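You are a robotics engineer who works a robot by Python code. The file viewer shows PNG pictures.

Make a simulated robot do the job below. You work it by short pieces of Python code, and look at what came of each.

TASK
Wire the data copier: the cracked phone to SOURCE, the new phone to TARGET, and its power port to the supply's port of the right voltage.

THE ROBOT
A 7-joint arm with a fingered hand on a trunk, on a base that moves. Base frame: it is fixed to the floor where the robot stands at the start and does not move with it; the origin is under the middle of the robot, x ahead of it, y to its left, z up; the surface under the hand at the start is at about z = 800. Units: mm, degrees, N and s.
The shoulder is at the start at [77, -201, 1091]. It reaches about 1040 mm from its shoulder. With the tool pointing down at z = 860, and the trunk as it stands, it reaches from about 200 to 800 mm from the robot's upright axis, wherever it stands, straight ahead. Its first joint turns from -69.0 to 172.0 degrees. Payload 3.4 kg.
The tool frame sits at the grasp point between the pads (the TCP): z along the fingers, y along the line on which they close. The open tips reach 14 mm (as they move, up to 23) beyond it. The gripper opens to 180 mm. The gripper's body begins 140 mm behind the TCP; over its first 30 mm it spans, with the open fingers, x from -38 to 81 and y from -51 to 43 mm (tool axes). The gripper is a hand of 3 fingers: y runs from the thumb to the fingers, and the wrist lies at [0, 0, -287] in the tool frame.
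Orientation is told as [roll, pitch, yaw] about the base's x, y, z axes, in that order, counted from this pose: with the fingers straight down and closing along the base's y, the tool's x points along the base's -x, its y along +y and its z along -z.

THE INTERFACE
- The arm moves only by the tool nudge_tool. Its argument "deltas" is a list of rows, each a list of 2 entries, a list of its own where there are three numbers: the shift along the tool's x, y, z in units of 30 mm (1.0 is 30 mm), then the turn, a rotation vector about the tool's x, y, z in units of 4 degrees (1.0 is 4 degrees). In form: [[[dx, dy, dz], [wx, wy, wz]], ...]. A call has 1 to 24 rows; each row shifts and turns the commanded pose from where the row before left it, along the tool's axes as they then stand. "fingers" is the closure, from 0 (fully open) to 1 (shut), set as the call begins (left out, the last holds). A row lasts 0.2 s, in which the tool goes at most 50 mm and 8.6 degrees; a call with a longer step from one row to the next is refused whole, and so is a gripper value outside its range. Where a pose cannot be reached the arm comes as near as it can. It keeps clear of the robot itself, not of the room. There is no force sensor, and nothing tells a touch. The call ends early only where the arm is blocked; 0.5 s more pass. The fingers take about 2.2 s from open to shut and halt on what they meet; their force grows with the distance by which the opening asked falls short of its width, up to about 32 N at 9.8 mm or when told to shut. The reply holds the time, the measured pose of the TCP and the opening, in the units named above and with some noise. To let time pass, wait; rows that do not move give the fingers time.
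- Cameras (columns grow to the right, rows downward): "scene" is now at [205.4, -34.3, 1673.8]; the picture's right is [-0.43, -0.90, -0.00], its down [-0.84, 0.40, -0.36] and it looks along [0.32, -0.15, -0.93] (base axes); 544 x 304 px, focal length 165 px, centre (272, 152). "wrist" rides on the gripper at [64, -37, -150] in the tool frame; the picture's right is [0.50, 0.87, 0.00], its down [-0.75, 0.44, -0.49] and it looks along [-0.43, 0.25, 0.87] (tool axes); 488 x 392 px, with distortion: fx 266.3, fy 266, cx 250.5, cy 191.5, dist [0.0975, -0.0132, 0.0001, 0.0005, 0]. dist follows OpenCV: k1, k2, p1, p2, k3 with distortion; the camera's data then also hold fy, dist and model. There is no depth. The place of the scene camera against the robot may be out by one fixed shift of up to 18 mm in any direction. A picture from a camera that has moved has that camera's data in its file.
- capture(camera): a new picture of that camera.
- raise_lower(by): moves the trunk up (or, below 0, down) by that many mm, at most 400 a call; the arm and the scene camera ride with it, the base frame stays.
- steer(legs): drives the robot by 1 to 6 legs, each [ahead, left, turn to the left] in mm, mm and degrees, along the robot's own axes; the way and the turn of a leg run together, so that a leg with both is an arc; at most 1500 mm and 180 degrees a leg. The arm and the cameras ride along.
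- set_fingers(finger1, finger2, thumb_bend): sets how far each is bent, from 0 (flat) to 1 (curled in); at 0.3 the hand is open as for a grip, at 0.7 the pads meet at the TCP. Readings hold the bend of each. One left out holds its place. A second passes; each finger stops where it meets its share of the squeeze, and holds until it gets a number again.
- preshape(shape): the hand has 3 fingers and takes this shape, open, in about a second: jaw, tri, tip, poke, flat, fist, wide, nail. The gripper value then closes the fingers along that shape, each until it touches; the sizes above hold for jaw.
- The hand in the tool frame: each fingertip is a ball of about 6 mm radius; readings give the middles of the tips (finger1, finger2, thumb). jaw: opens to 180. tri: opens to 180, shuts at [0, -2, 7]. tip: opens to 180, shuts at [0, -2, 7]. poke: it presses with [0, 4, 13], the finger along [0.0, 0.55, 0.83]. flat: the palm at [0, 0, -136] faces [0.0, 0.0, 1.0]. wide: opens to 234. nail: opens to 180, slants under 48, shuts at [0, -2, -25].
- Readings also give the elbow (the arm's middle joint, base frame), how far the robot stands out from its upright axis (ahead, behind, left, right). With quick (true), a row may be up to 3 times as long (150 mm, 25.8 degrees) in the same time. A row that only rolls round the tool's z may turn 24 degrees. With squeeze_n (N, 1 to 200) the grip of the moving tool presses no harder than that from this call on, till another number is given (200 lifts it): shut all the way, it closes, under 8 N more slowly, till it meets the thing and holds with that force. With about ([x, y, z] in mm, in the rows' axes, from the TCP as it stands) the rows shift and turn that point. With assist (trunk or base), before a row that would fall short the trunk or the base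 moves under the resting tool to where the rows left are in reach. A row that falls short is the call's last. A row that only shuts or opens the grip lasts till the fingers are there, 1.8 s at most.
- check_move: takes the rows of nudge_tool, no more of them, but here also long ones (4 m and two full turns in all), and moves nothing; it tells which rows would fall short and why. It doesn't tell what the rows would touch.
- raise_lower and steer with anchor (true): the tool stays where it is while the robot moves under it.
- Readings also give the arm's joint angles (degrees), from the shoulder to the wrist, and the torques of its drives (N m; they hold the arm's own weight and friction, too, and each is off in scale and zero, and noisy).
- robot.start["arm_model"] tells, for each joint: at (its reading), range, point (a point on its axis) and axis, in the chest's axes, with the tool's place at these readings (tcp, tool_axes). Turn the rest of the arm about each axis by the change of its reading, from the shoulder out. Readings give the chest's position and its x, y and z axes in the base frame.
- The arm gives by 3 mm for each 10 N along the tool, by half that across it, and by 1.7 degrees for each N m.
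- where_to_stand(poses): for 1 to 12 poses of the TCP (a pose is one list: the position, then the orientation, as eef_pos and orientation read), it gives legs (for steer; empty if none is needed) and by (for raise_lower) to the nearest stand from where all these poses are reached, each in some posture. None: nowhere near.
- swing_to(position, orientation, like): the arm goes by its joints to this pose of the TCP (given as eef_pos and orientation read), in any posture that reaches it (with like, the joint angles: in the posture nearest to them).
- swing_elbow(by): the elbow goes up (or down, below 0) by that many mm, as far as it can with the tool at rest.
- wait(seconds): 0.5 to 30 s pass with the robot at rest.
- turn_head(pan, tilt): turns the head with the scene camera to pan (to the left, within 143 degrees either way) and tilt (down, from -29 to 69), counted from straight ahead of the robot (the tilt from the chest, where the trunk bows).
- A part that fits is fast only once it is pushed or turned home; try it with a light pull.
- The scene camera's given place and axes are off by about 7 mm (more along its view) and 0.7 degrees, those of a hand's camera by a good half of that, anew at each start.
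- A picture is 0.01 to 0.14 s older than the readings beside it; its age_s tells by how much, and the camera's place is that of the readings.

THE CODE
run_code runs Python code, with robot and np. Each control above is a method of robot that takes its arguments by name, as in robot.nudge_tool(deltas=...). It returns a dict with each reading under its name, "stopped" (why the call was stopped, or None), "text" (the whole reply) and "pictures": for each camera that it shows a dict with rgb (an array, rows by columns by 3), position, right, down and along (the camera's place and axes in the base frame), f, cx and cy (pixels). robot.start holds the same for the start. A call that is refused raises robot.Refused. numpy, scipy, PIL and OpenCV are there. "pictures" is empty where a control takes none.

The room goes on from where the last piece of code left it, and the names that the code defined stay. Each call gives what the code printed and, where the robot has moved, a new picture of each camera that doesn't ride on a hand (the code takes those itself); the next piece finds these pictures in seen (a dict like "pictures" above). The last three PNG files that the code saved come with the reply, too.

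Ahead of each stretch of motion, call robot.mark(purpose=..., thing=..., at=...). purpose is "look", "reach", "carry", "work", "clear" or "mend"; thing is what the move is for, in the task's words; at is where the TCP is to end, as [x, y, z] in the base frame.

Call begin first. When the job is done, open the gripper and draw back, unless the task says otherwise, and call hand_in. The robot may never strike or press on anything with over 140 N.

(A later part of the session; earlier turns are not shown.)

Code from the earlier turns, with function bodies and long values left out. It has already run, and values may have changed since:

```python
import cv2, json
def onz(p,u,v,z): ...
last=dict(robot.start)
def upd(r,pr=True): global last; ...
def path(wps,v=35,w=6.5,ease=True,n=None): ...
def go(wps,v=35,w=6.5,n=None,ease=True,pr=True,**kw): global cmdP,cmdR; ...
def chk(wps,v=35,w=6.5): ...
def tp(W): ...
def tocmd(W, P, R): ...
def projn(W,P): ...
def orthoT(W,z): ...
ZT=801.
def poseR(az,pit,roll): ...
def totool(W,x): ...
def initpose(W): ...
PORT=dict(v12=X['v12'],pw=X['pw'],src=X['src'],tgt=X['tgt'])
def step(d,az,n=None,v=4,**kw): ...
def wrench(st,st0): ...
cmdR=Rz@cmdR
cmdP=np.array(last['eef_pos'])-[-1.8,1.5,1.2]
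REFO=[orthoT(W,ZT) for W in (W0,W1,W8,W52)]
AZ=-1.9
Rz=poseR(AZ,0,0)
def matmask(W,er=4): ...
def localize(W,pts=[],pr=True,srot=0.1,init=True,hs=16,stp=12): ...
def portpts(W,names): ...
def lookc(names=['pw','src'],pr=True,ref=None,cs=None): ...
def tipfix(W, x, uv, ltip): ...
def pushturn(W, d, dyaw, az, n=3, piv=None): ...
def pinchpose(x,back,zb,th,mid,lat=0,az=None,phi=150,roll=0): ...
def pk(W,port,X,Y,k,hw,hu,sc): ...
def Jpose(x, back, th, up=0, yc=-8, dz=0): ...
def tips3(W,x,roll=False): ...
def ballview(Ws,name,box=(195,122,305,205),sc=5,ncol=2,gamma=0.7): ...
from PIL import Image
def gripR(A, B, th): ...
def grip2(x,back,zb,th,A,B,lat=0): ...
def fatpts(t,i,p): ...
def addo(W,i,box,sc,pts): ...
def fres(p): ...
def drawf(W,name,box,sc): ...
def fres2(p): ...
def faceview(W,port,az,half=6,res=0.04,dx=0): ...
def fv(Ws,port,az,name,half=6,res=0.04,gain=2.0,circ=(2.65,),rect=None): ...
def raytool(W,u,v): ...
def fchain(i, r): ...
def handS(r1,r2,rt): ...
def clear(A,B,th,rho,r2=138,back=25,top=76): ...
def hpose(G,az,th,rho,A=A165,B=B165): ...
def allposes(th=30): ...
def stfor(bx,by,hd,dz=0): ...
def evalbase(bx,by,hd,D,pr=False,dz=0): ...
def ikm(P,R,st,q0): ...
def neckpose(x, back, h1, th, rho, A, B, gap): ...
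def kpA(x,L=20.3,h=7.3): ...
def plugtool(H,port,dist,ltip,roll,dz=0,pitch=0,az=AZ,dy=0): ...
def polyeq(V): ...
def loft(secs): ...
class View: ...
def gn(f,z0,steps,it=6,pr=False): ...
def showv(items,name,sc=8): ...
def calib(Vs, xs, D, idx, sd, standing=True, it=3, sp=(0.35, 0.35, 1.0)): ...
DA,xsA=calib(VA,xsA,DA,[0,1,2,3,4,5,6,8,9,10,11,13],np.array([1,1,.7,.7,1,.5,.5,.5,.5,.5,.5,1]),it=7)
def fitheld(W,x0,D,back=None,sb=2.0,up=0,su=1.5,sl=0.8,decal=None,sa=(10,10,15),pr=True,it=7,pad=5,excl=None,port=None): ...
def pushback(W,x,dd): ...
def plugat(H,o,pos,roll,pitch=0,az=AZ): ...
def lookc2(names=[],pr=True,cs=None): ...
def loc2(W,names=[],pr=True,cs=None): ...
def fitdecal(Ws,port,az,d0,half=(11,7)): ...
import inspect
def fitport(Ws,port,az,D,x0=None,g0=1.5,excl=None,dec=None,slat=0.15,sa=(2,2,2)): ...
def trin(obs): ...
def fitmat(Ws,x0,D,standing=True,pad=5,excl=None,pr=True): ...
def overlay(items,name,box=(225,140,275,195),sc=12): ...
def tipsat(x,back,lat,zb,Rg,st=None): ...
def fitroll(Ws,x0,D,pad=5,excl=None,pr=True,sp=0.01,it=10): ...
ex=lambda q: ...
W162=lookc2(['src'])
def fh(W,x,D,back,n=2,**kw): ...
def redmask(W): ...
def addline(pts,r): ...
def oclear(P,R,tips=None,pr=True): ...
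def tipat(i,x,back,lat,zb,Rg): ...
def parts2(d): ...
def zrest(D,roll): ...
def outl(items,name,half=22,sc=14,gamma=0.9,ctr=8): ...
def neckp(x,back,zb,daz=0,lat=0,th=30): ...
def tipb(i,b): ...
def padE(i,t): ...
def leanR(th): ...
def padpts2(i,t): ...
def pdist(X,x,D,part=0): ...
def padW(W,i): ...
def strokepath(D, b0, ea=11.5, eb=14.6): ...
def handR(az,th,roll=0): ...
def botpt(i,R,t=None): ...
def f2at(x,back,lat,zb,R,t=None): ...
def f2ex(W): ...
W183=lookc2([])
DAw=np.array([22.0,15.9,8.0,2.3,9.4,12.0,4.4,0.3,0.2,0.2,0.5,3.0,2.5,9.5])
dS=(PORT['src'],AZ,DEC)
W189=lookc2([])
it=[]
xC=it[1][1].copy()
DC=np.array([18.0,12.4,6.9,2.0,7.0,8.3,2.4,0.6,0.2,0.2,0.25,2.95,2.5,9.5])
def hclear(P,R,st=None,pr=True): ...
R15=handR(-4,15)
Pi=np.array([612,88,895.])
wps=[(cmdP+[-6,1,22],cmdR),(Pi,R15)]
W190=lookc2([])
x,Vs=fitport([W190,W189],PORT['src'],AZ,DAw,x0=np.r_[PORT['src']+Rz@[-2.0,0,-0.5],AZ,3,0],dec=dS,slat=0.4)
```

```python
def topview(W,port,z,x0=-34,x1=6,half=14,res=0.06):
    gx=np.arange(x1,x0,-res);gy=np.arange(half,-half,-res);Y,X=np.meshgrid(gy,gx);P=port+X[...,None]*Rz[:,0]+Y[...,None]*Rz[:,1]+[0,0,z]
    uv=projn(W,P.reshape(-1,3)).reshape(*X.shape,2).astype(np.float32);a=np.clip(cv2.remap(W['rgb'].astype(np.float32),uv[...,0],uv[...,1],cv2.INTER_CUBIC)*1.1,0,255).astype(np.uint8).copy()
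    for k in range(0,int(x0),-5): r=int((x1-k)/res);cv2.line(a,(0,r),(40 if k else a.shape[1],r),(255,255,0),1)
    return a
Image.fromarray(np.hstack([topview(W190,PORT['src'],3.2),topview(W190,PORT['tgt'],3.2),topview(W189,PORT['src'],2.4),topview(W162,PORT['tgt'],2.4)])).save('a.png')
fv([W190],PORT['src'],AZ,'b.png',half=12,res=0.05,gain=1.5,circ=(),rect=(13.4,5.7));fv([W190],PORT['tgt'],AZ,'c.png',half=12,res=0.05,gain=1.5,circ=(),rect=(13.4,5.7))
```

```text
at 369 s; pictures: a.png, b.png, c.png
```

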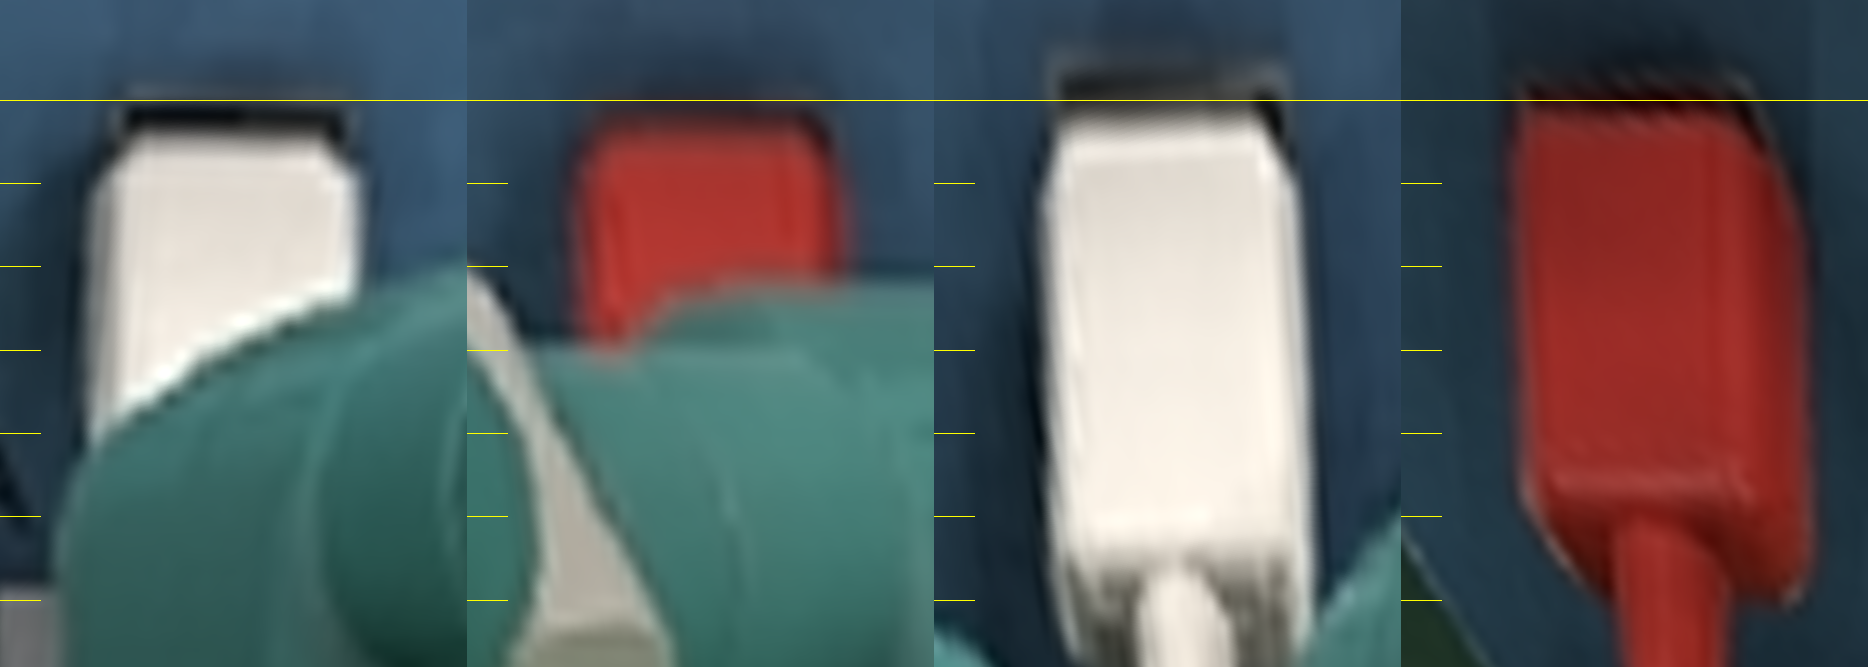

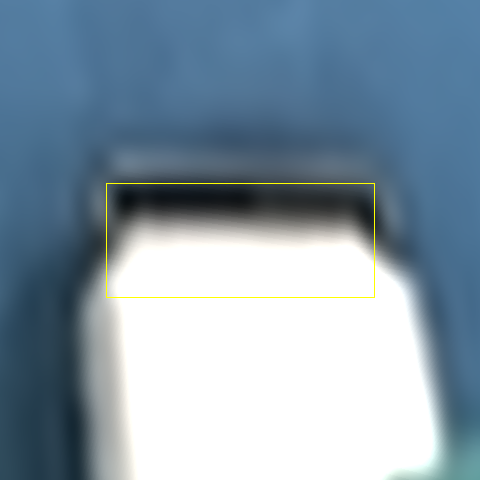

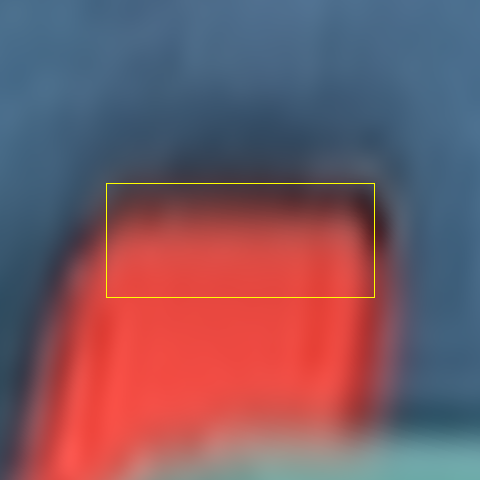

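```python
x=xC.copy()
for i in range(2): x,V=fitmat([W190,W189,W183],x,DC,pad=3,pr=i==1)
xC=x
robot.mark(purpose='mend',thing='white cable USB-C plug (lay it flat and grip it anew)',at=[628,182,830])
upd(robot.set_fingers(finger1=0.595,finger2=0.68,thumb_bend=0.595))
tp3=[tipb(0,0.595),tipb(1,0.68),tipb(2,0.595)];stx={'fingertips':tp3}
R14=handR(xC[3]+1,14);Ph=f2at(xC,9,14.5,22,R14,tp3[1]);Pm=Ph+[-8,-14,58]
wps=[(Pm,R14),(Ph,R14)]
for P,R in path(wps,13,4): h=hclear(P,R,stx,pr=False);print(float(h['cop'][0]),float(h['yel'][0]),oclear(P,R,tp3,pr=False).round(1),end=' | ')
chk(wps+[(f2at(xC,8,14,6.6,R14,tp3[1]),R14),(f2at(xC,8,-9,6.6,R14,tp3[1]),R14)],13,4)
```

```text
[645.28 166.55 807.2  -12.64   0.    90.  ] [0.04 0.03 0.13] 8.9
t 370.8 stop None P [611.7  90.  893.4] dP [-0.3  2.  -1.6] dR [-0.4   0.34  0.15] q [83.8, 35.0, -47.1, 81.2, -119.2, 106.2, 145.9] bend [0.59, 0.34, 0.59] tips [[27.2, 15.8, 7.5], [-75.0, 43.0, 10.0], [-0.9, -30.6, 7.1]]
26.8 89.9 40.3 | 27.0 81.8 41.0 | 27.0 73.7 40.0 | 26.9 68.1 39.5 | 26.6 62.5 41.7 | 26.1 56.2 42.1 | 25.6 51.8 43.6 | 25.7 48.8 45.3 | 24.5 44.1 43.9 | 21.6 35.6 38.8 | 19.5 25.2 30.8 | 18.7 16.5 23.8 | 16.4 12.1 21.1 | 15.2 11.4 20.7 | every row is in reach
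fingertips at the last pose, as now bent (base frame): [[611.0, 194.0, 808.0], [704.0, 147.0, 830.0], [600.0, 141.0, 809.0]]
at 371 s; pictures: scene
```

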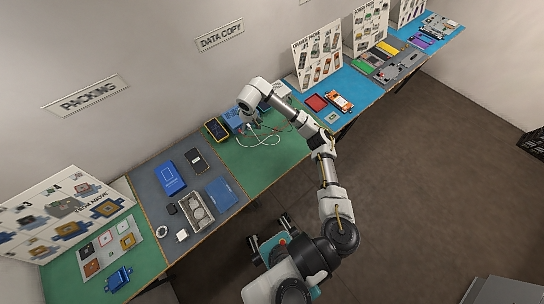

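```python
go([tocmd(W190,*w) for w in wps],v=13,w=4)
W191=lookc2([])
x=xC.copy()
for i in range(2): x,V=fitmat([W191],x,DC,pad=3,pr=i==1,excl=f2ex(W191))
x191=x
P,R=tp(W191);print([((P+botpt(i,R)-x191[:3])@poseR(x191[3],0,0)+[0,0,6.2]).round(1) for i in range(3)])
Image.fromarray(np.clip(W191['rgb'],0,255).astype(np.uint8)).rotate(180).resize((976,784),Image.BICUBIC).save('a.png')
outl([(W191,x191,DC)],'b.png',half=26,sc=12)
```

```text
t 374.1 stop None P [622.2 187.6 833. ] dP [-2.56  1.9  -2.72] dR [-0.41  0.38 -0.  ] q [80.6, 25.1, -51.5, 81.3, -125.6, 104.5, 162.3] bend [0.59, 0.68, 0.59] tips [[27.2, 15.8, 7.5], [-8.5, 4.6, 7.2], [-0.9, -30.6, 7.1]]
loc n 0 [ 0.33 -0.49  1.98  0.02 -0.   -0.  ] mat res None pt res [[0.02, -0.02], [0.06, 0.06], [-0.05, 0.06], [-0.02, -0.05], [-0.16, 0.05], [0.12, -0.15]] vs cmd [-1.98 -0.39 -0.1 ]
[644.68 165.86 807.2  -12.2    0.    90.  ] [0.07 0.05 0.19] 10.4
[array([-41.3,  45.2,  14.1]), array([-10.5,  14.2,  21.6]), array([-39.7, -16.5,  15. ])]
at 374 s; pictures: scene, a.png, b.png
```

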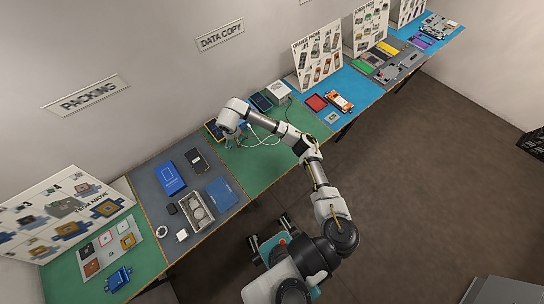

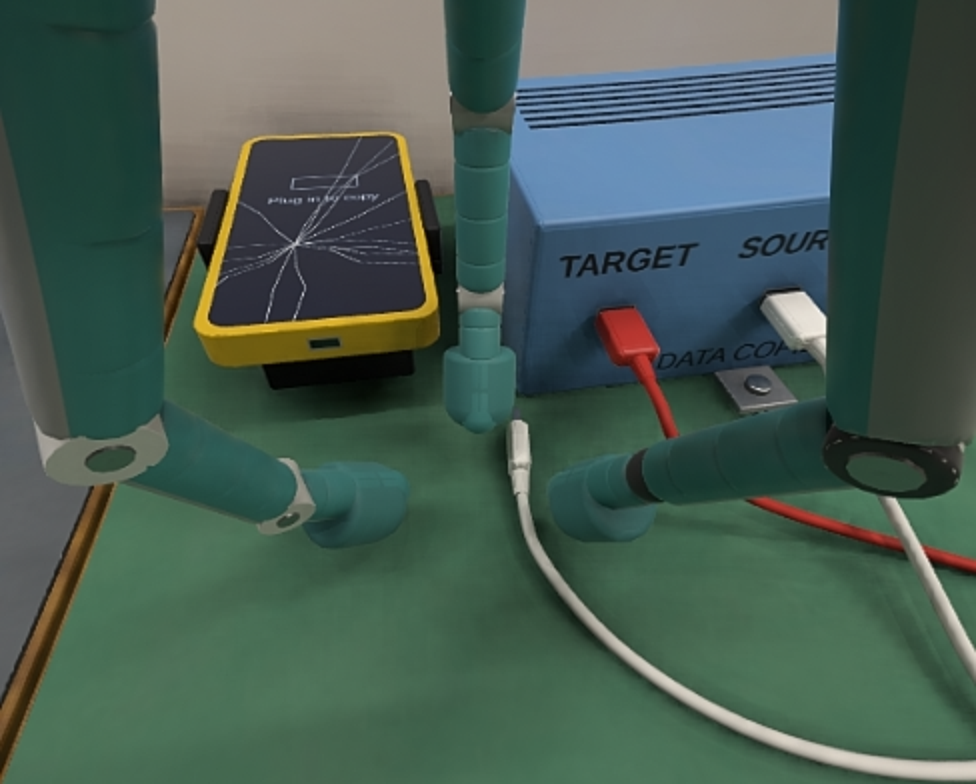

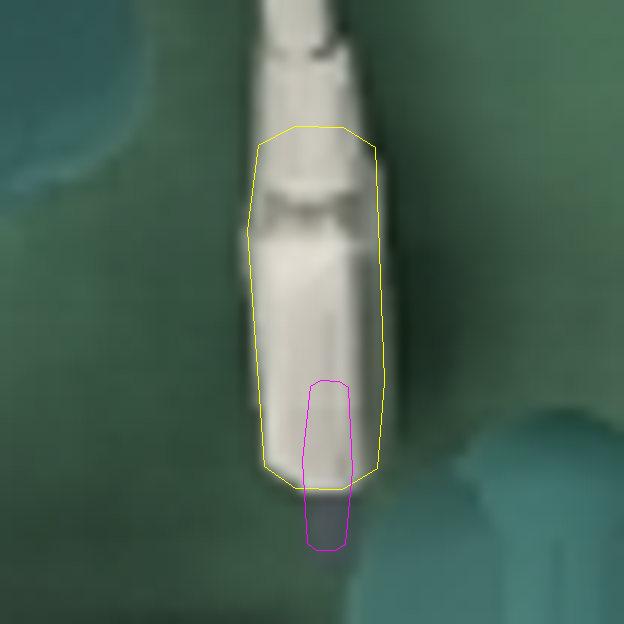

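```python
R14=handR(x191[3]+0.5,14)
wp=[f2at(x191,8,l,z,R14) for l,z in((14.3,6.5),(11.7,6.6),(7,7.4),(0,7.1),(-8.7,7.2))]
go([tocmd(W191,wp[0],R14)],v=5,w=3)
go([tocmd(W191,P,R14) for P in wp[1:]],v=3.2)
W192=lookc2([])
x=x191.copy();x[:3]+=poseR(x[3],0,0)@[0,-9.5,0];x[5]=178
for i in range(3): x,V=fitroll([W192],x,DC,pad=3,pr=i==2,excl=f2ex(W192))
x192=x;outl([(W192,x,DC)],'a.png',half=26,sc=11,ctr=16)
ballview(['W191','W192'],'b.png',box=(170,80,330,240),sc=5)
P,R=tp(W192);print([((P+botpt(i,R)-x192[:3])@poseR(x192[3],0,0)+[0,0,x192[2]-ZT]).round(1) for i in range(3)]);print(wrench(last,W191['st']))
```

```text
t 375.5 stop None P [625.4 187.4 818.6] dP [-1.85  2.19 -2.06] dR [-0.22  0.49  0.12] q [79.6, 24.9, -51.8, 80.1, -125.9, 103.1, 161.6] bend [0.59, 0.68, 0.59] tips [[27.2, 15.8, 7.5], [-8.5, 4.6, 7.2], [-0.9, -30.6, 7.1]]
t 377.8 stop None P [621.3 165.1 819.7] dP [-1.09  2.37 -1.66] dR [-0.22  0.49  0.12] q [79.1, 27.5, -51.1, 81.1, -125.1, 102.9, 160.1] bend [0.59, 0.68, 0.59] tips [[27.2, 15.8, 7.5], [-9.8, 5.8, 7.3], [-0.9, -30.6, 7.1]]
loc n 0 [ 1.59  0.26  0.42 -0.05  0.07  0.07] mat res None pt res [[-0.19, -0.09], [0.01, 0.05], [0.07, 0.01], [0.02, 0.05], [-0.15, -0.06], [0.05, -0.05], [0.08, 0.09]] vs cmd [-0.81  0.01  0.37]
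[643.36 156.09 804.66 -13.35   0.   182.95] [0.09 0.08 0.22 0.52] 19.1
[array([-39.2,  32. ,   0.6]), array([-6.1,  2.1,  8. ]), array([-36.3, -29.6,   1. ])]
[-0.45  0.16 -0.57]
at 378 s; pictures: scene, a.png, b.png
```

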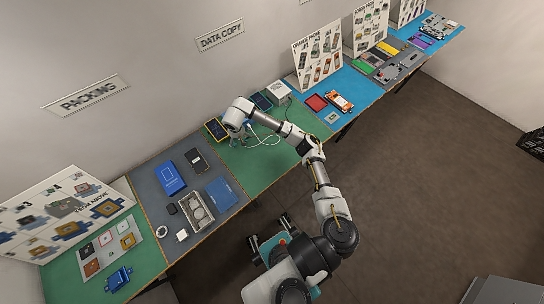

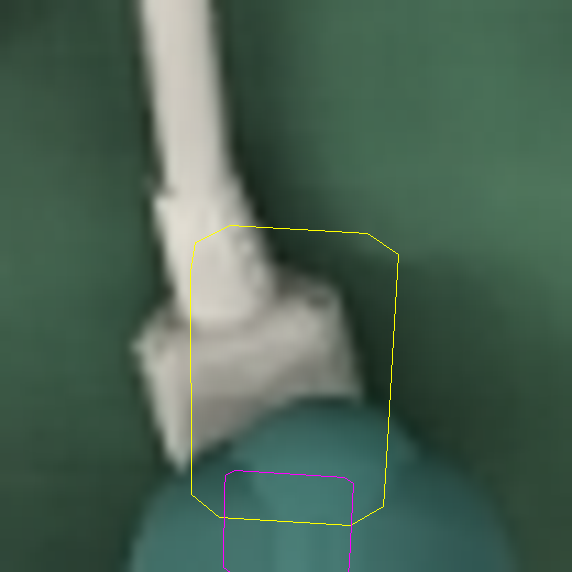

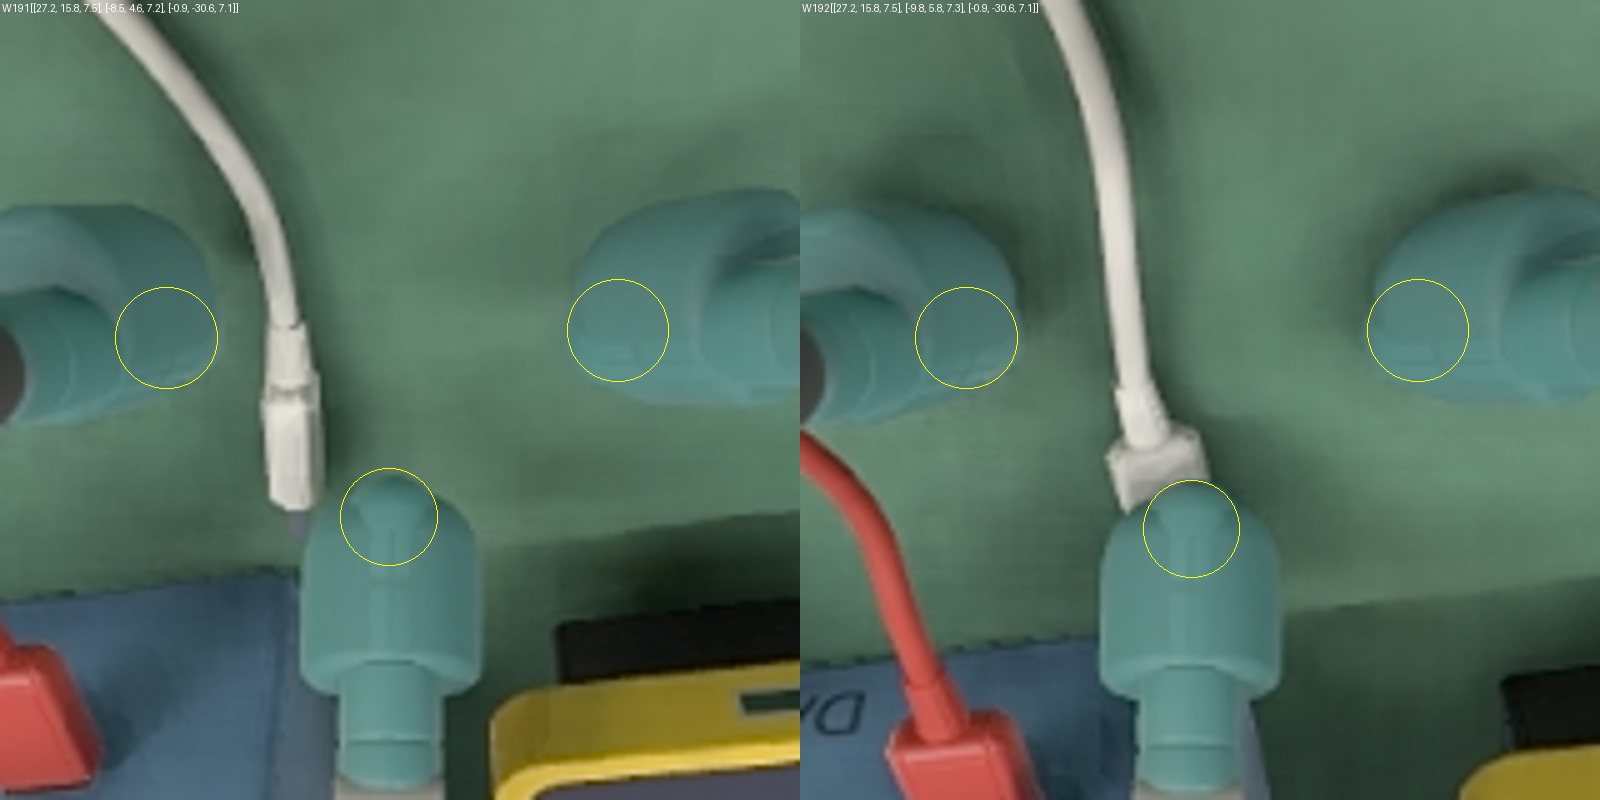

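```python
c=projn(W192,x192[:3]-poseR(*x192[3:6])[:,0]*16)[0].round()-26
pix=lambda a,b:c+np.array([a,b])/11-0.5
ne=onz(W192,*pix(198,195),ZT+6.2);nb=onz(W192,*pix(228,325),ZT+6.6);az=np.degrees(np.arctan2(*(nb-ne)[[1,0]]));print(ne,nb,az)
it=[]
for r0 in(180,168):
    x=np.r_[nb+poseR(az,0,0)[:,0]*18,az-4,0,r0];x[:3]=nb+poseR(x[3],0,0)[:,0]*18
    for i in range(3): x,V=fitroll([W192],x,DC,pad=3,pr=i==2,excl=f2ex(W192))
    it.append((W192,x,DC))
outl(it,'a.png',half=22,sc=14,ctr=16)
```

```text
[618.01 156.16 807.2 ] [627.42 155.8  807.6 ] -2.1896620055728384
[645.73 155.79 804.58   0.55   0.   181.79] [0.1  0.12 0.35 1.33] 9.1
[645.39 155.78 805.26   0.19   0.   167.76] [0.09 0.12 0.4  1.44] 9.4
at 378 s; pictures: a.png
```

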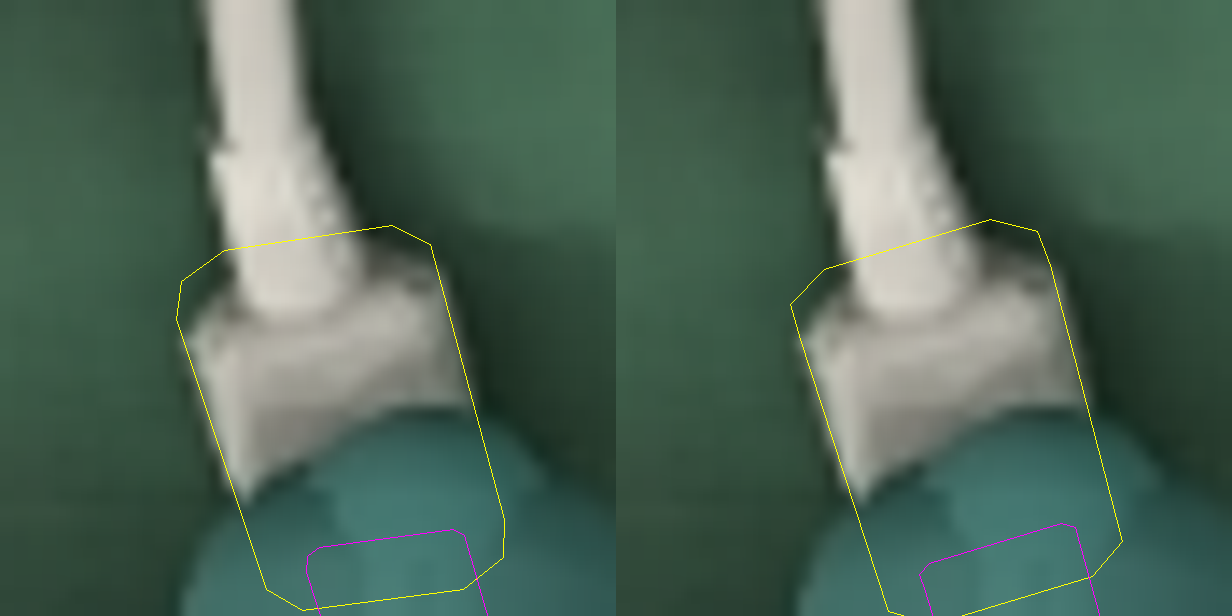

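```python
x192=it[0][1].copy();x192[0]+=0.6;x192[3]=0.0;x192[5]=177
Rp=poseR(0,0,0);P,R=tp(W192);print([((P+botpt(i,R)-x192[:3])@Rp+[0,0,3.6]).round(1) for i in range(3)],oclear(P,R))
tn=[tipb(0,0.675),np.array(last['fingertips'][1]),tipb(2,0.675)]
for th,az,lat,tips in((14,-6,0.3,last['fingertips']),(14,-6,0.3,tn),(22,-3,0.3,tn),(31.5,0,0.3,tn),(31.5,2,0.3,tn)):
    R=handR(az,th);P=f2at(x192,7.5,lat,7,R);h=hclear(P,R,{'fingertips':tips},pr=False)
    print(th,az,'cop',h['cop'],'obs',oclear(P,R,tips,pr=False).round(1),'balls',((P+np.array(tips)[[0,2]]@R.T-x192[:3])@Rp).round(1).tolist(),'closed mid',((P+R@(tipb(0,.695)+tipb(2,.695))/2-x192[:3])@Rp).round(1))
```

```text
obs 3.1 28 [606. 121. 826.   3.]
[array([-33.7,  40.5,   0.6]), array([-8.4,  3.7,  8. ]), array([-45.2, -20.1,   1. ])] 3.1402287869362056
14 -6 cop (np.float64(0.4), 18) obs -3.7 balls [[-34.5, 30.5, 5.0], [-39.2, -23.6, 5.7]] closed mid [-26.2   2.1   9.2]
14 -6 cop (np.float64(0.4), 18) obs 2.4 balls [[-27.0, 12.5, 7.9], [-29.1, -7.8, 7.9]] closed mid [-26.2   2.1   9.2]
22 -3 cop (np.float64(8.8), 18) obs 3.1 balls [[-26.8, 11.4, 5.0], [-27.9, -9.0, 5.0]] closed mid [-25.6   1.1   6.6]
31.5 0 cop (np.float64(13.4), 15) obs 1.5 balls [[-26.0, 10.4, 1.9], [-26.0, -10.0, 1.9]] closed mid [-24.5   0.2   3.7]
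31.5 2 cop (np.float64(13.4), 15) obs -0.2 balls [[-26.3, 9.7, 1.9], [-25.6, -10.7, 1.9]] closed mid [-24.5  -0.4   3.7]
at 378 s; pictures: none, as the robot has not moved
```

```python
upd(robot.set_fingers(finger1=0.675,thumb_bend=0.665))
wp=[]
for th,az,bk,lat,z in((17,-7,8,1.2,7.3),(24,-3.5,7.5,0.2,7.2),(31.5,-1,6.6,-0.2,6.5)):
    R=handR(az,th);wp.append(tocmd(W192,f2at(x192,bk,lat,z,R),R))
st0=last
go(wp,v=5,w=4,squeeze_n=14)
W193=lookc2([])
x=x192.copy()
for i in range(2): x,V=fitroll([W193],x,DC,pad=3,pr=i==1,excl=f2ex(W193))
x193=x;tips3(W193,x192);print(wrench(last,st0))
P,R=tp(W193);print([(P+botpt(i,R))[2].round(1)-ZT for i in range(3)])
ballview(['W193','W178'],'b.png',box=(190,110,310,230),sc=6);outl([(W193,x193,DC),(W193,x192,DC)],'a.png',half=22,sc=13,ctr=16)
```

```text
t 379.1 stop None P [621.4 164.7 819.4] dP [-0.99  1.97 -1.96] dR [-0.22  0.49  0.12] q [79.1, 27.5, -51.1, 81.1, -125.1, 102.9, 160.1] bend [0.67, 0.68, 0.65] tips [[11.4, 7.0, 6.9], [-9.8, 5.8, 7.3], [-0.1, -16.3, 6.7]]
t 381.3 stop None P [622.  159.8 816.6] dP [-1.43  4.04  1.96] dR [-0.18  0.15  0.2 ] q [71.3, 37.9, -50.2, 99.7, -130.9, 87.6, 156.6] bend [0.68, 0.68, 0.64] tips [[10.9, 6.7, 7.5], [-9.8, 5.8, 7.3], [-0.1, -16.4, 6.3]]
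loc n 0 [ 0.41 -0.6   0.48 -0.   -0.   -0.05] mat res None pt res [[0.02, -0.0], [-0.0, 0.09], [-0.16, 0.02], [0.08, -0.12], [0.01, -0.0]] vs cmd [-1.92  0.94  3.79]
[647.01 156.5  804.93   0.67   0.   173.14] [0.09 0.05 0.13 0.63] 13.6
f1,f2,thumb in plug frame [[-25.9, 12.2, 4.3], [-11.3, 0.8, 13.7], [-28.6, -13.3, 4.2]] over mat [ 7.8 17.3  7.8]
[  3.41  -1.65 -10.34]
[np.float64(-2.8999999999999773), np.float64(10.0), np.float64(-2.7000000000000455)]
at 381 s; pictures: scene, b.png, a.png
```

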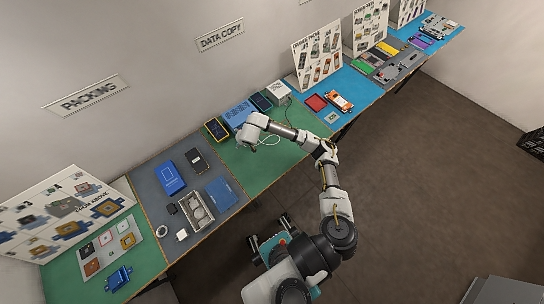

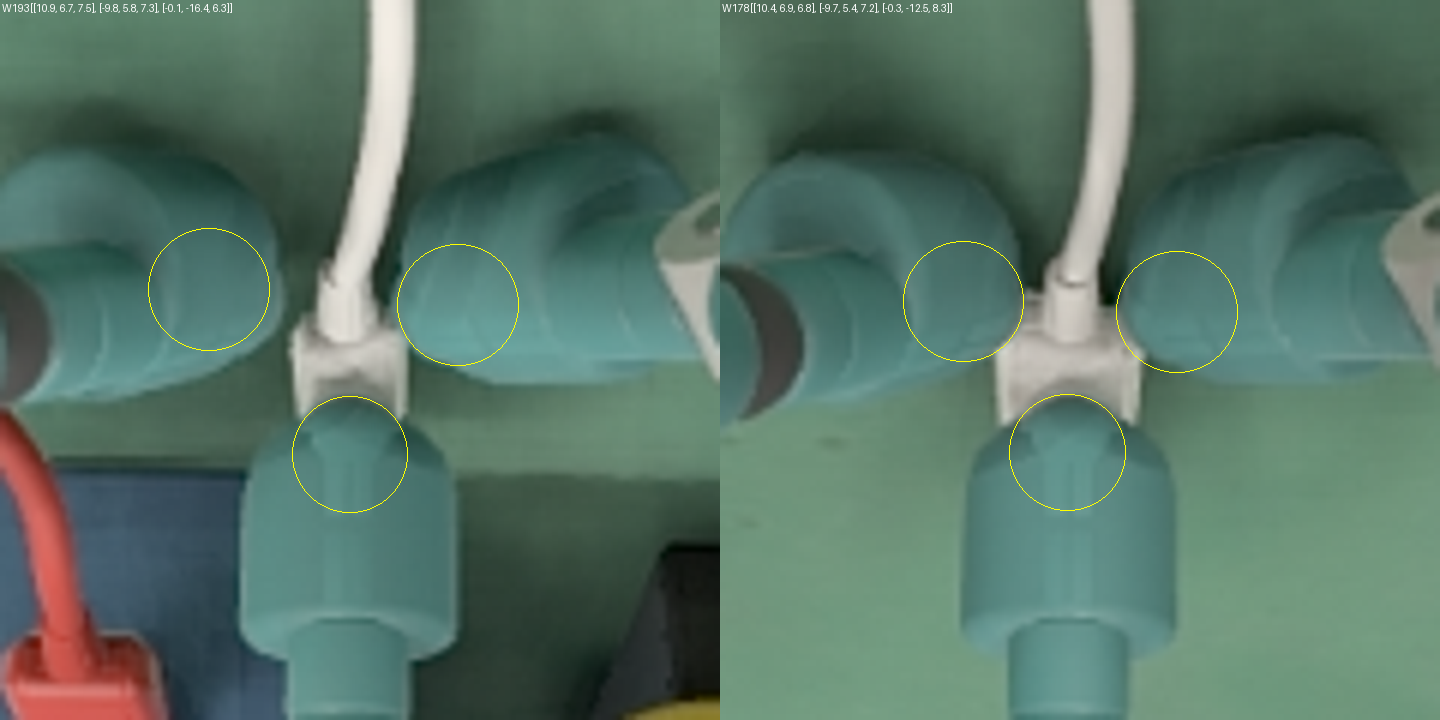

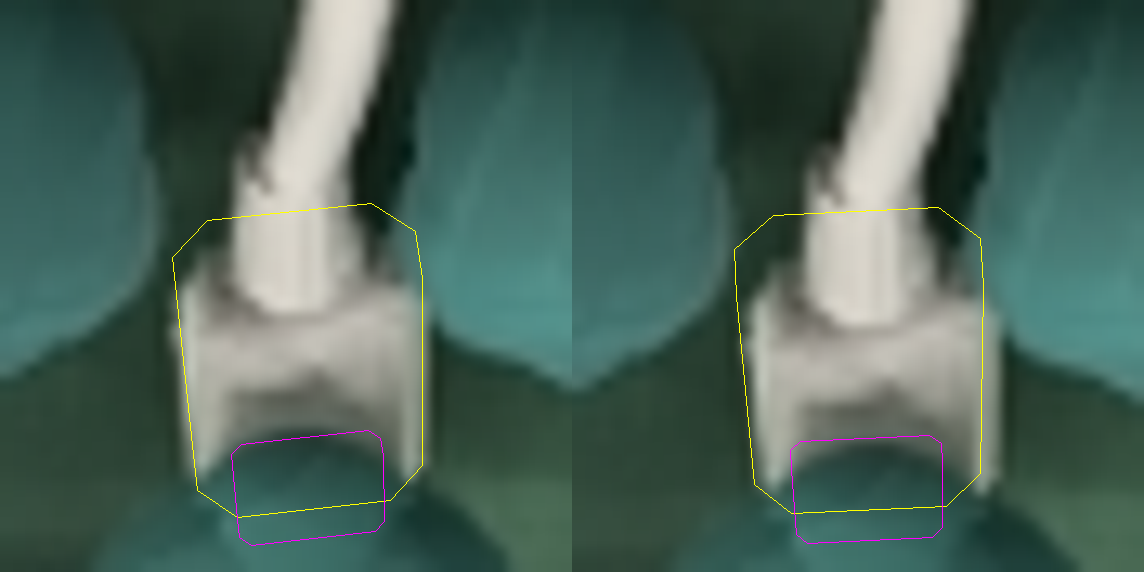

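```python
step([2.0,0.5,1.0],0,n=2,squeeze_n=14)
print(wrench(last,st0))
upd(robot.set_fingers(finger1=0.76,thumb_bend=0.76))
W194=lookc2([])
tips3(W194,x193);print(wrench(last,st0))
ballview(['W193','W194','W179'],'b.png',box=(190,110,310,230),sc=5,ncol=3)
```

```text
t 382.4 stop None P [623.5 159.  816.6] dP [-1.93  2.74  0.96] dR [-0.25  0.2   0.15] q [71.5, 37.6, -50.2, 99.2, -130.8, 87.6, 156.3] bend [0.67, 0.68, 0.65] tips [[10.9, 6.7, 7.5], [-9.8, 5.8, 7.3], [-0.3, -14.5, 5.6]]
[ 4.73 -1.83 -8.85]
t 383.8 stop None P [624.3 156.9 816.7] dP [-1.13  0.64  1.06] dR [-0.24  0.07  0.1 ] q [71.4, 37.8, -50.2, 99.3, -130.9, 87.6, 156.4] bend [0.71, 0.68, 0.68] tips [[3.6, 2.4, 5.2], [-9.2, 4.4, 8.0], [-0.1, -9.6, 6.0]]
loc n 0 [-0.35  0.77  0.6   0.02  0.01 -0.03] mat res None pt res [[0.03, 0.09], [0.02, 0.07], [-0.11, -0.08], [0.03, -0.1]] vs cmd [-1.52 -1.43  1.45]
f1,f2,thumb in plug frame [[-21.9, 2.4, 6.7], [-10.3, -2.6, 10.7], [-24.2, -9.7, 4.6]] over mat [10.7 14.6  8.5]
[ 3.3   1.34 -5.96]
at 384 s; pictures: scene, b.png
```

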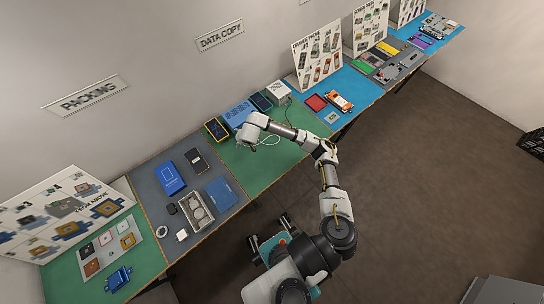

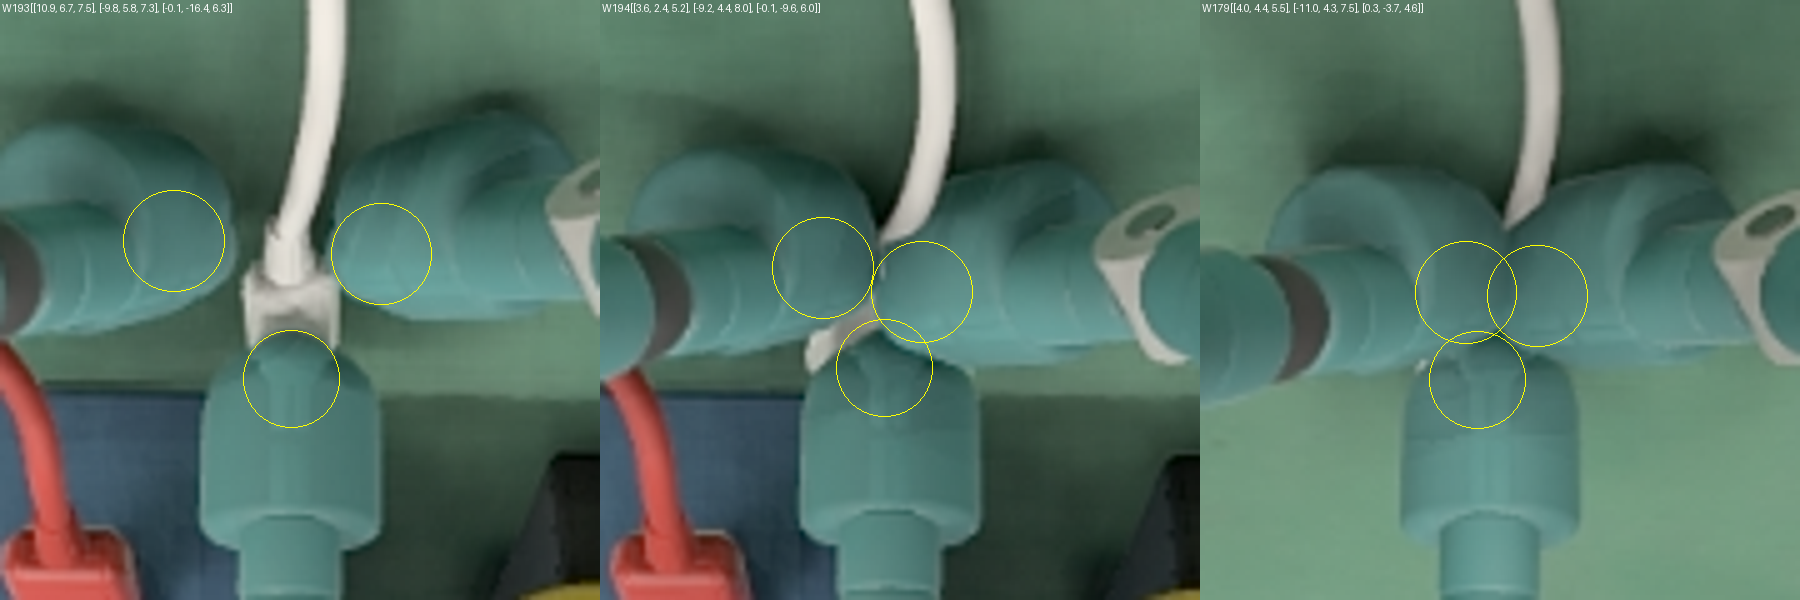

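```python
robot.mark(purpose='carry',thing='white cable USB-C plug to the cracked phone',at=[615,232,852])
step([-2.0,1.0,6.0],0,n=4)
W195=lookc2([])
tips3(W195,x193);print(wrench(last,st0))
ballview(['W194','W195'],'b.png',box=(200,120,300,220),sc=7)
```

```text
t 385.0 stop None P [621.6 157.3 820.4] dP [-1.83  0.04 -1.24] dR [-0.21  0.42  0.01] q [71.7, 37.7, -50.0, 99.7, -130.6, 88.3, 156.7] bend [0.7, 0.68, 0.72] tips [[4.3, 3.8, 5.7], [-10.3, 5.4, 6.7], [-0.2, -4.8, 5.6]]
loc n 0 [ 0.1  -0.3  -0.69  0.01 -0.01 -0.08] mat res None pt res [[0.02, -0.0], [-0.0, 0.16], [-0.14, 0.01], [0.08, -0.31]] vs cmd [-1.41  0.01 -0.34]
f1,f2,thumb in plug frame [[-23.4, 6.5, 10.6], [-11.6, 0.2, 16.8], [-24.0, -3.2, 10.4]] over mat [14.5 20.7 14.4]
[ 1.56 -0.61 -1.7 ]
at 385 s; pictures: scene, b.png
```

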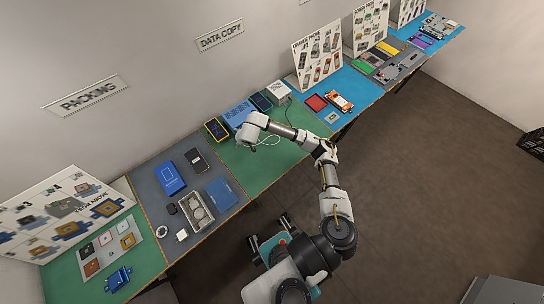

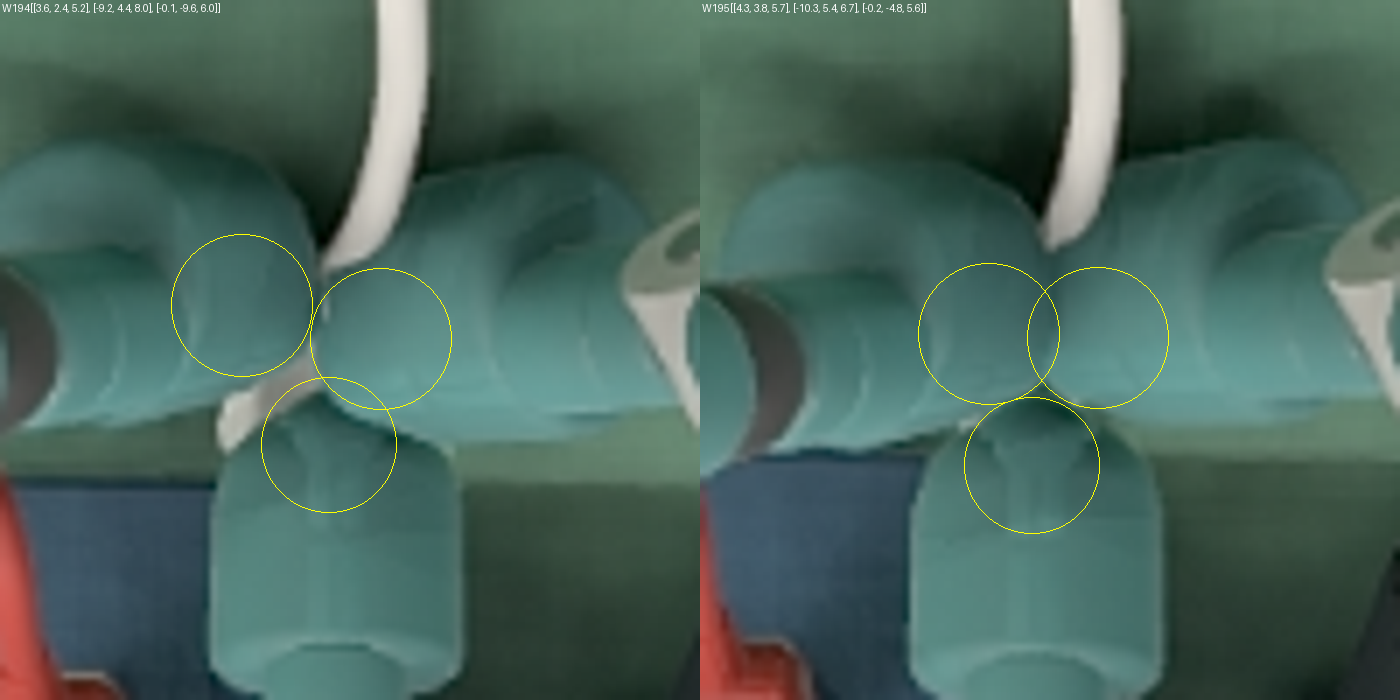

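```python
P,R=tp(W195);m=(P+np.array(last['fingertips'])[[0,2]]@R.T).mean(0)
x195=np.r_[m+poseR(-5,-2,0)@[24.3,0,-5],-5,-2,180];H=totool(W195,x195)
Pc,Rc=plugtool(H,PORT['yel'],16,7,180,dz=5)
Pa=cmdP+[-9,16,14];wps=[(Pa,cmdR),(Pc,Rc)]
for P,R in path(wps,10,4): h=hclear(P,R,pr=False);print(float(h['cop'][0]),float(h['yel'][0]),oclear(P,R,pr=False).round(1),end=' | ')
print()
for r,z in((11,7),(20,8),(30,10),(45,12),(61,13),(85,8),(104,1)):
    t=np.array([-r*.866,r*.5,z]);Y=(Pc+padpts2(1,t)@Rc.T-PORT['yel'])@Rz;print(r,np.hypot(np.maximum(-Y[:,0],0),np.maximum(Y[:,2]-10.5,0)).min().round(1),end='; ')
chk(wps,10,4)
```

```text
13.4 30.1 6.5 | 17.7 29.1 10.1 | 22.5 27.6 16.5 | 26.0 24.7 23.0 | 30.5 23.0 30.2 | 36.0 22.7 38.2 | 42.4 23.3 46.6 | 49.5 23.8 55.4 | 57.4 24.0 64.4 | 64.1 23.8 71.0 | 67.2 23.6 74.0 | 
11 22.4; 20 17.5; 30 13.1; 45 14.1; 61 22.4; 85 39.9; 104 56.2; every row is in reach
fingertips at the last pose, as now bent (base frame): [[620.0, 238.0, 849.0], [631.0, 233.0, 855.0], [620.0, 229.0, 849.0]]
at 385 s; pictures: scene
```

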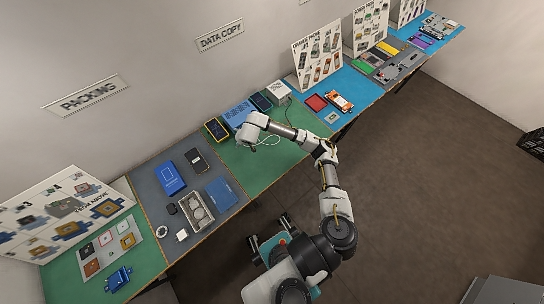

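```python
go([tocmd(W195,*w) for w in wps],v=10,w=4)
upd(robot.set_fingers(finger2=0.0))
W196=lookc2([])
Image.fromarray(np.clip(W196['rgb'],0,255).astype(np.uint8)).rotate(180).resize((976,784),Image.BICUBIC).save('a.png')
ballview(['W195','W196'],'b.png',box=(200,120,300,220),sc=7)
```

```text
t 387.5 stop None P [620.6 232.6 856.5] dP [ 0.2   1.57 -0.86] dR [-0.18  0.4   0.06] q [75.2, 30.6, -51.2, 102.3, -132.7, 93.2, 160.6] bend [0.71, 0.68, 0.71] tips [[4.3, 3.7, 6.0], [-10.3, 5.4, 6.7], [-0.2, -4.8, 5.6]]
t 388.8 stop None P [620.1 233.4 855.6] dP [-0.3   2.37 -1.76] dR [-0.11  0.35  0.11] q [75.2, 30.5, -51.2, 102.1, -132.8, 93.1, 160.5] bend [0.71, 0.46, 0.72] tips [[2.6, 3.7, 5.2], [-52.1, 29.8, 11.0], [0.0, -1.4, 5.6]]
loc n 0 [ 0.01  0.52  1.14  0.07 -0.03 -0.09] mat res None pt res [[0.1, 0.04], [-0.12, -0.05]] vs cmd [-0.64  0.03 -0.11]
at 389 s; pictures: scene, a.png, b.png
```

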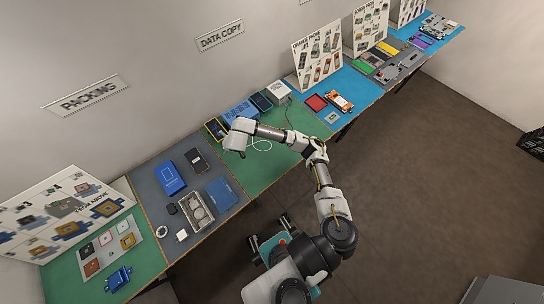

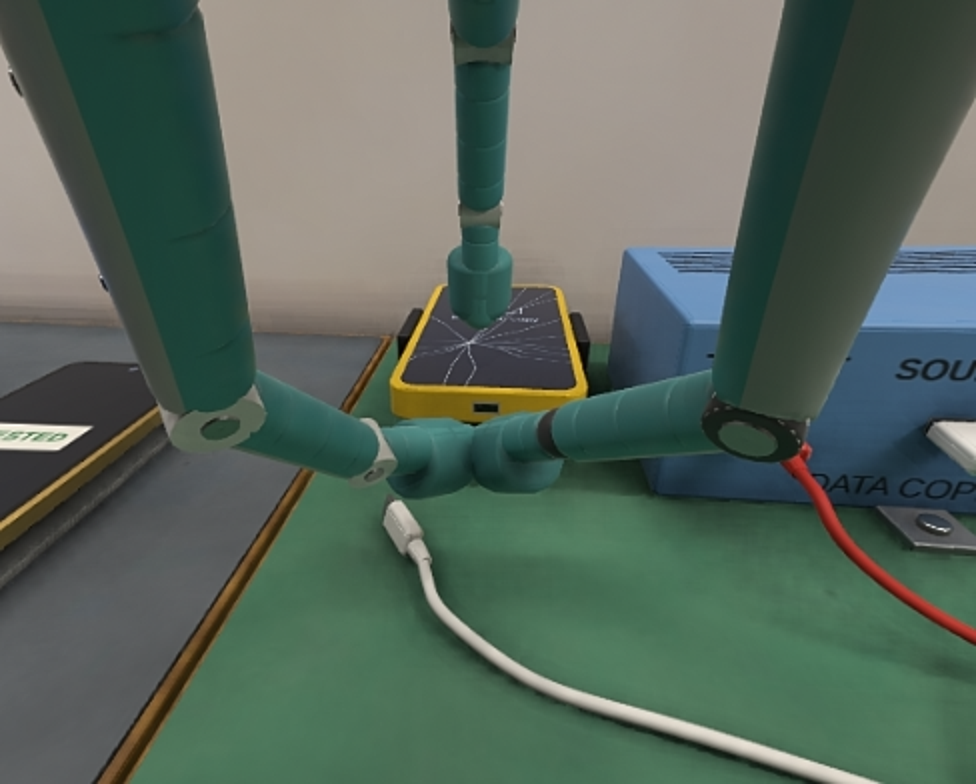

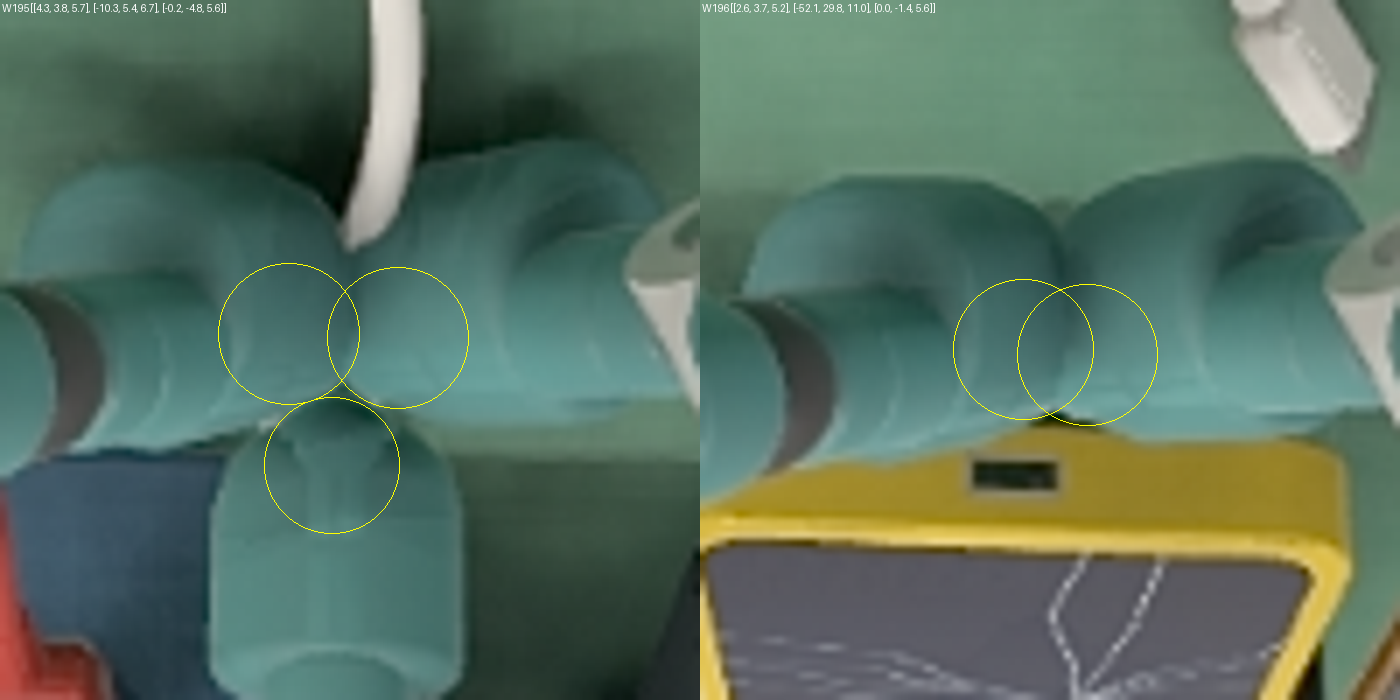

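```python
REFO_bak=list(REFO);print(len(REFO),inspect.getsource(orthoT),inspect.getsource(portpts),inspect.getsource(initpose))
DY=(9.6,3.6,0.62)
def yelpt(W,port=None):
    port=PORT['yel'] if port is None else port
    import io,contextlib
    with contextlib.redirect_stdout(io.StringIO()): z=fitdecal([W],port,AZ,DY,half=(9,5))[0]
    return (port,projn(W,port+Rz@[0,z[0],z[1]])[0]),z
pt,z=yelpt(W196);print(z)
pf=onz(W196,488-392/2,392-503/2,ZT+8);pr_=onz(W196,488-415/2,392-540/2,ZT+8);az=np.degrees(np.arctan2(*(pf-pr_)[[1,0]]));print(pf,az)
it=[]
for r0 in(90,120):
    x=np.r_[pf,az,0,r0]
    for i in range(3): x,V=fitroll([W196],x,DC,pad=3,pr=i==2)
    it.append((W196,x,DC))
outl(it,'a.png',half=24,sc=13)
```

```text
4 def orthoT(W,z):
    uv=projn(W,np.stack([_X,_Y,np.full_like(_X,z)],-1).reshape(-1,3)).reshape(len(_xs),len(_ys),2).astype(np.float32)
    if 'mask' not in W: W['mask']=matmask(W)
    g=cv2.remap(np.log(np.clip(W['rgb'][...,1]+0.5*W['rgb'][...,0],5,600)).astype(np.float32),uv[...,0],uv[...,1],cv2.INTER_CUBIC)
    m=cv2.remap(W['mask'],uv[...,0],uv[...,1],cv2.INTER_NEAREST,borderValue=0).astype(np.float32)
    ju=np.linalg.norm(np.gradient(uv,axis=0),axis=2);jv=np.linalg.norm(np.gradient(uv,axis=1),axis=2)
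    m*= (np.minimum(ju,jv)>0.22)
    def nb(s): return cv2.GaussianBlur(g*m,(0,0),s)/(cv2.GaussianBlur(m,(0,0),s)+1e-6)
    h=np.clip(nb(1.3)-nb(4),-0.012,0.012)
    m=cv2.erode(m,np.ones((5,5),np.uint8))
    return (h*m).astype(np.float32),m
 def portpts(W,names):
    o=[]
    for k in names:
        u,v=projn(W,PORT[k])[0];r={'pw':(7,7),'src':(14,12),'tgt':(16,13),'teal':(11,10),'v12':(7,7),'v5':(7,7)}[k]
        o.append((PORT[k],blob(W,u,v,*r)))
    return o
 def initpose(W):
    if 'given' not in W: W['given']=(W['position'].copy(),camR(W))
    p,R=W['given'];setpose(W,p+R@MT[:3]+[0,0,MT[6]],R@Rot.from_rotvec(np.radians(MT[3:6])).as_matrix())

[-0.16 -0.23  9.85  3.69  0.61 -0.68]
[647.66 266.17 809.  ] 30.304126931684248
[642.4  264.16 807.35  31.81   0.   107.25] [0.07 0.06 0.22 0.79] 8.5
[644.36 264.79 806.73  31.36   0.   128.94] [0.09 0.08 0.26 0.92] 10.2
at 389 s; pictures: a.png
```

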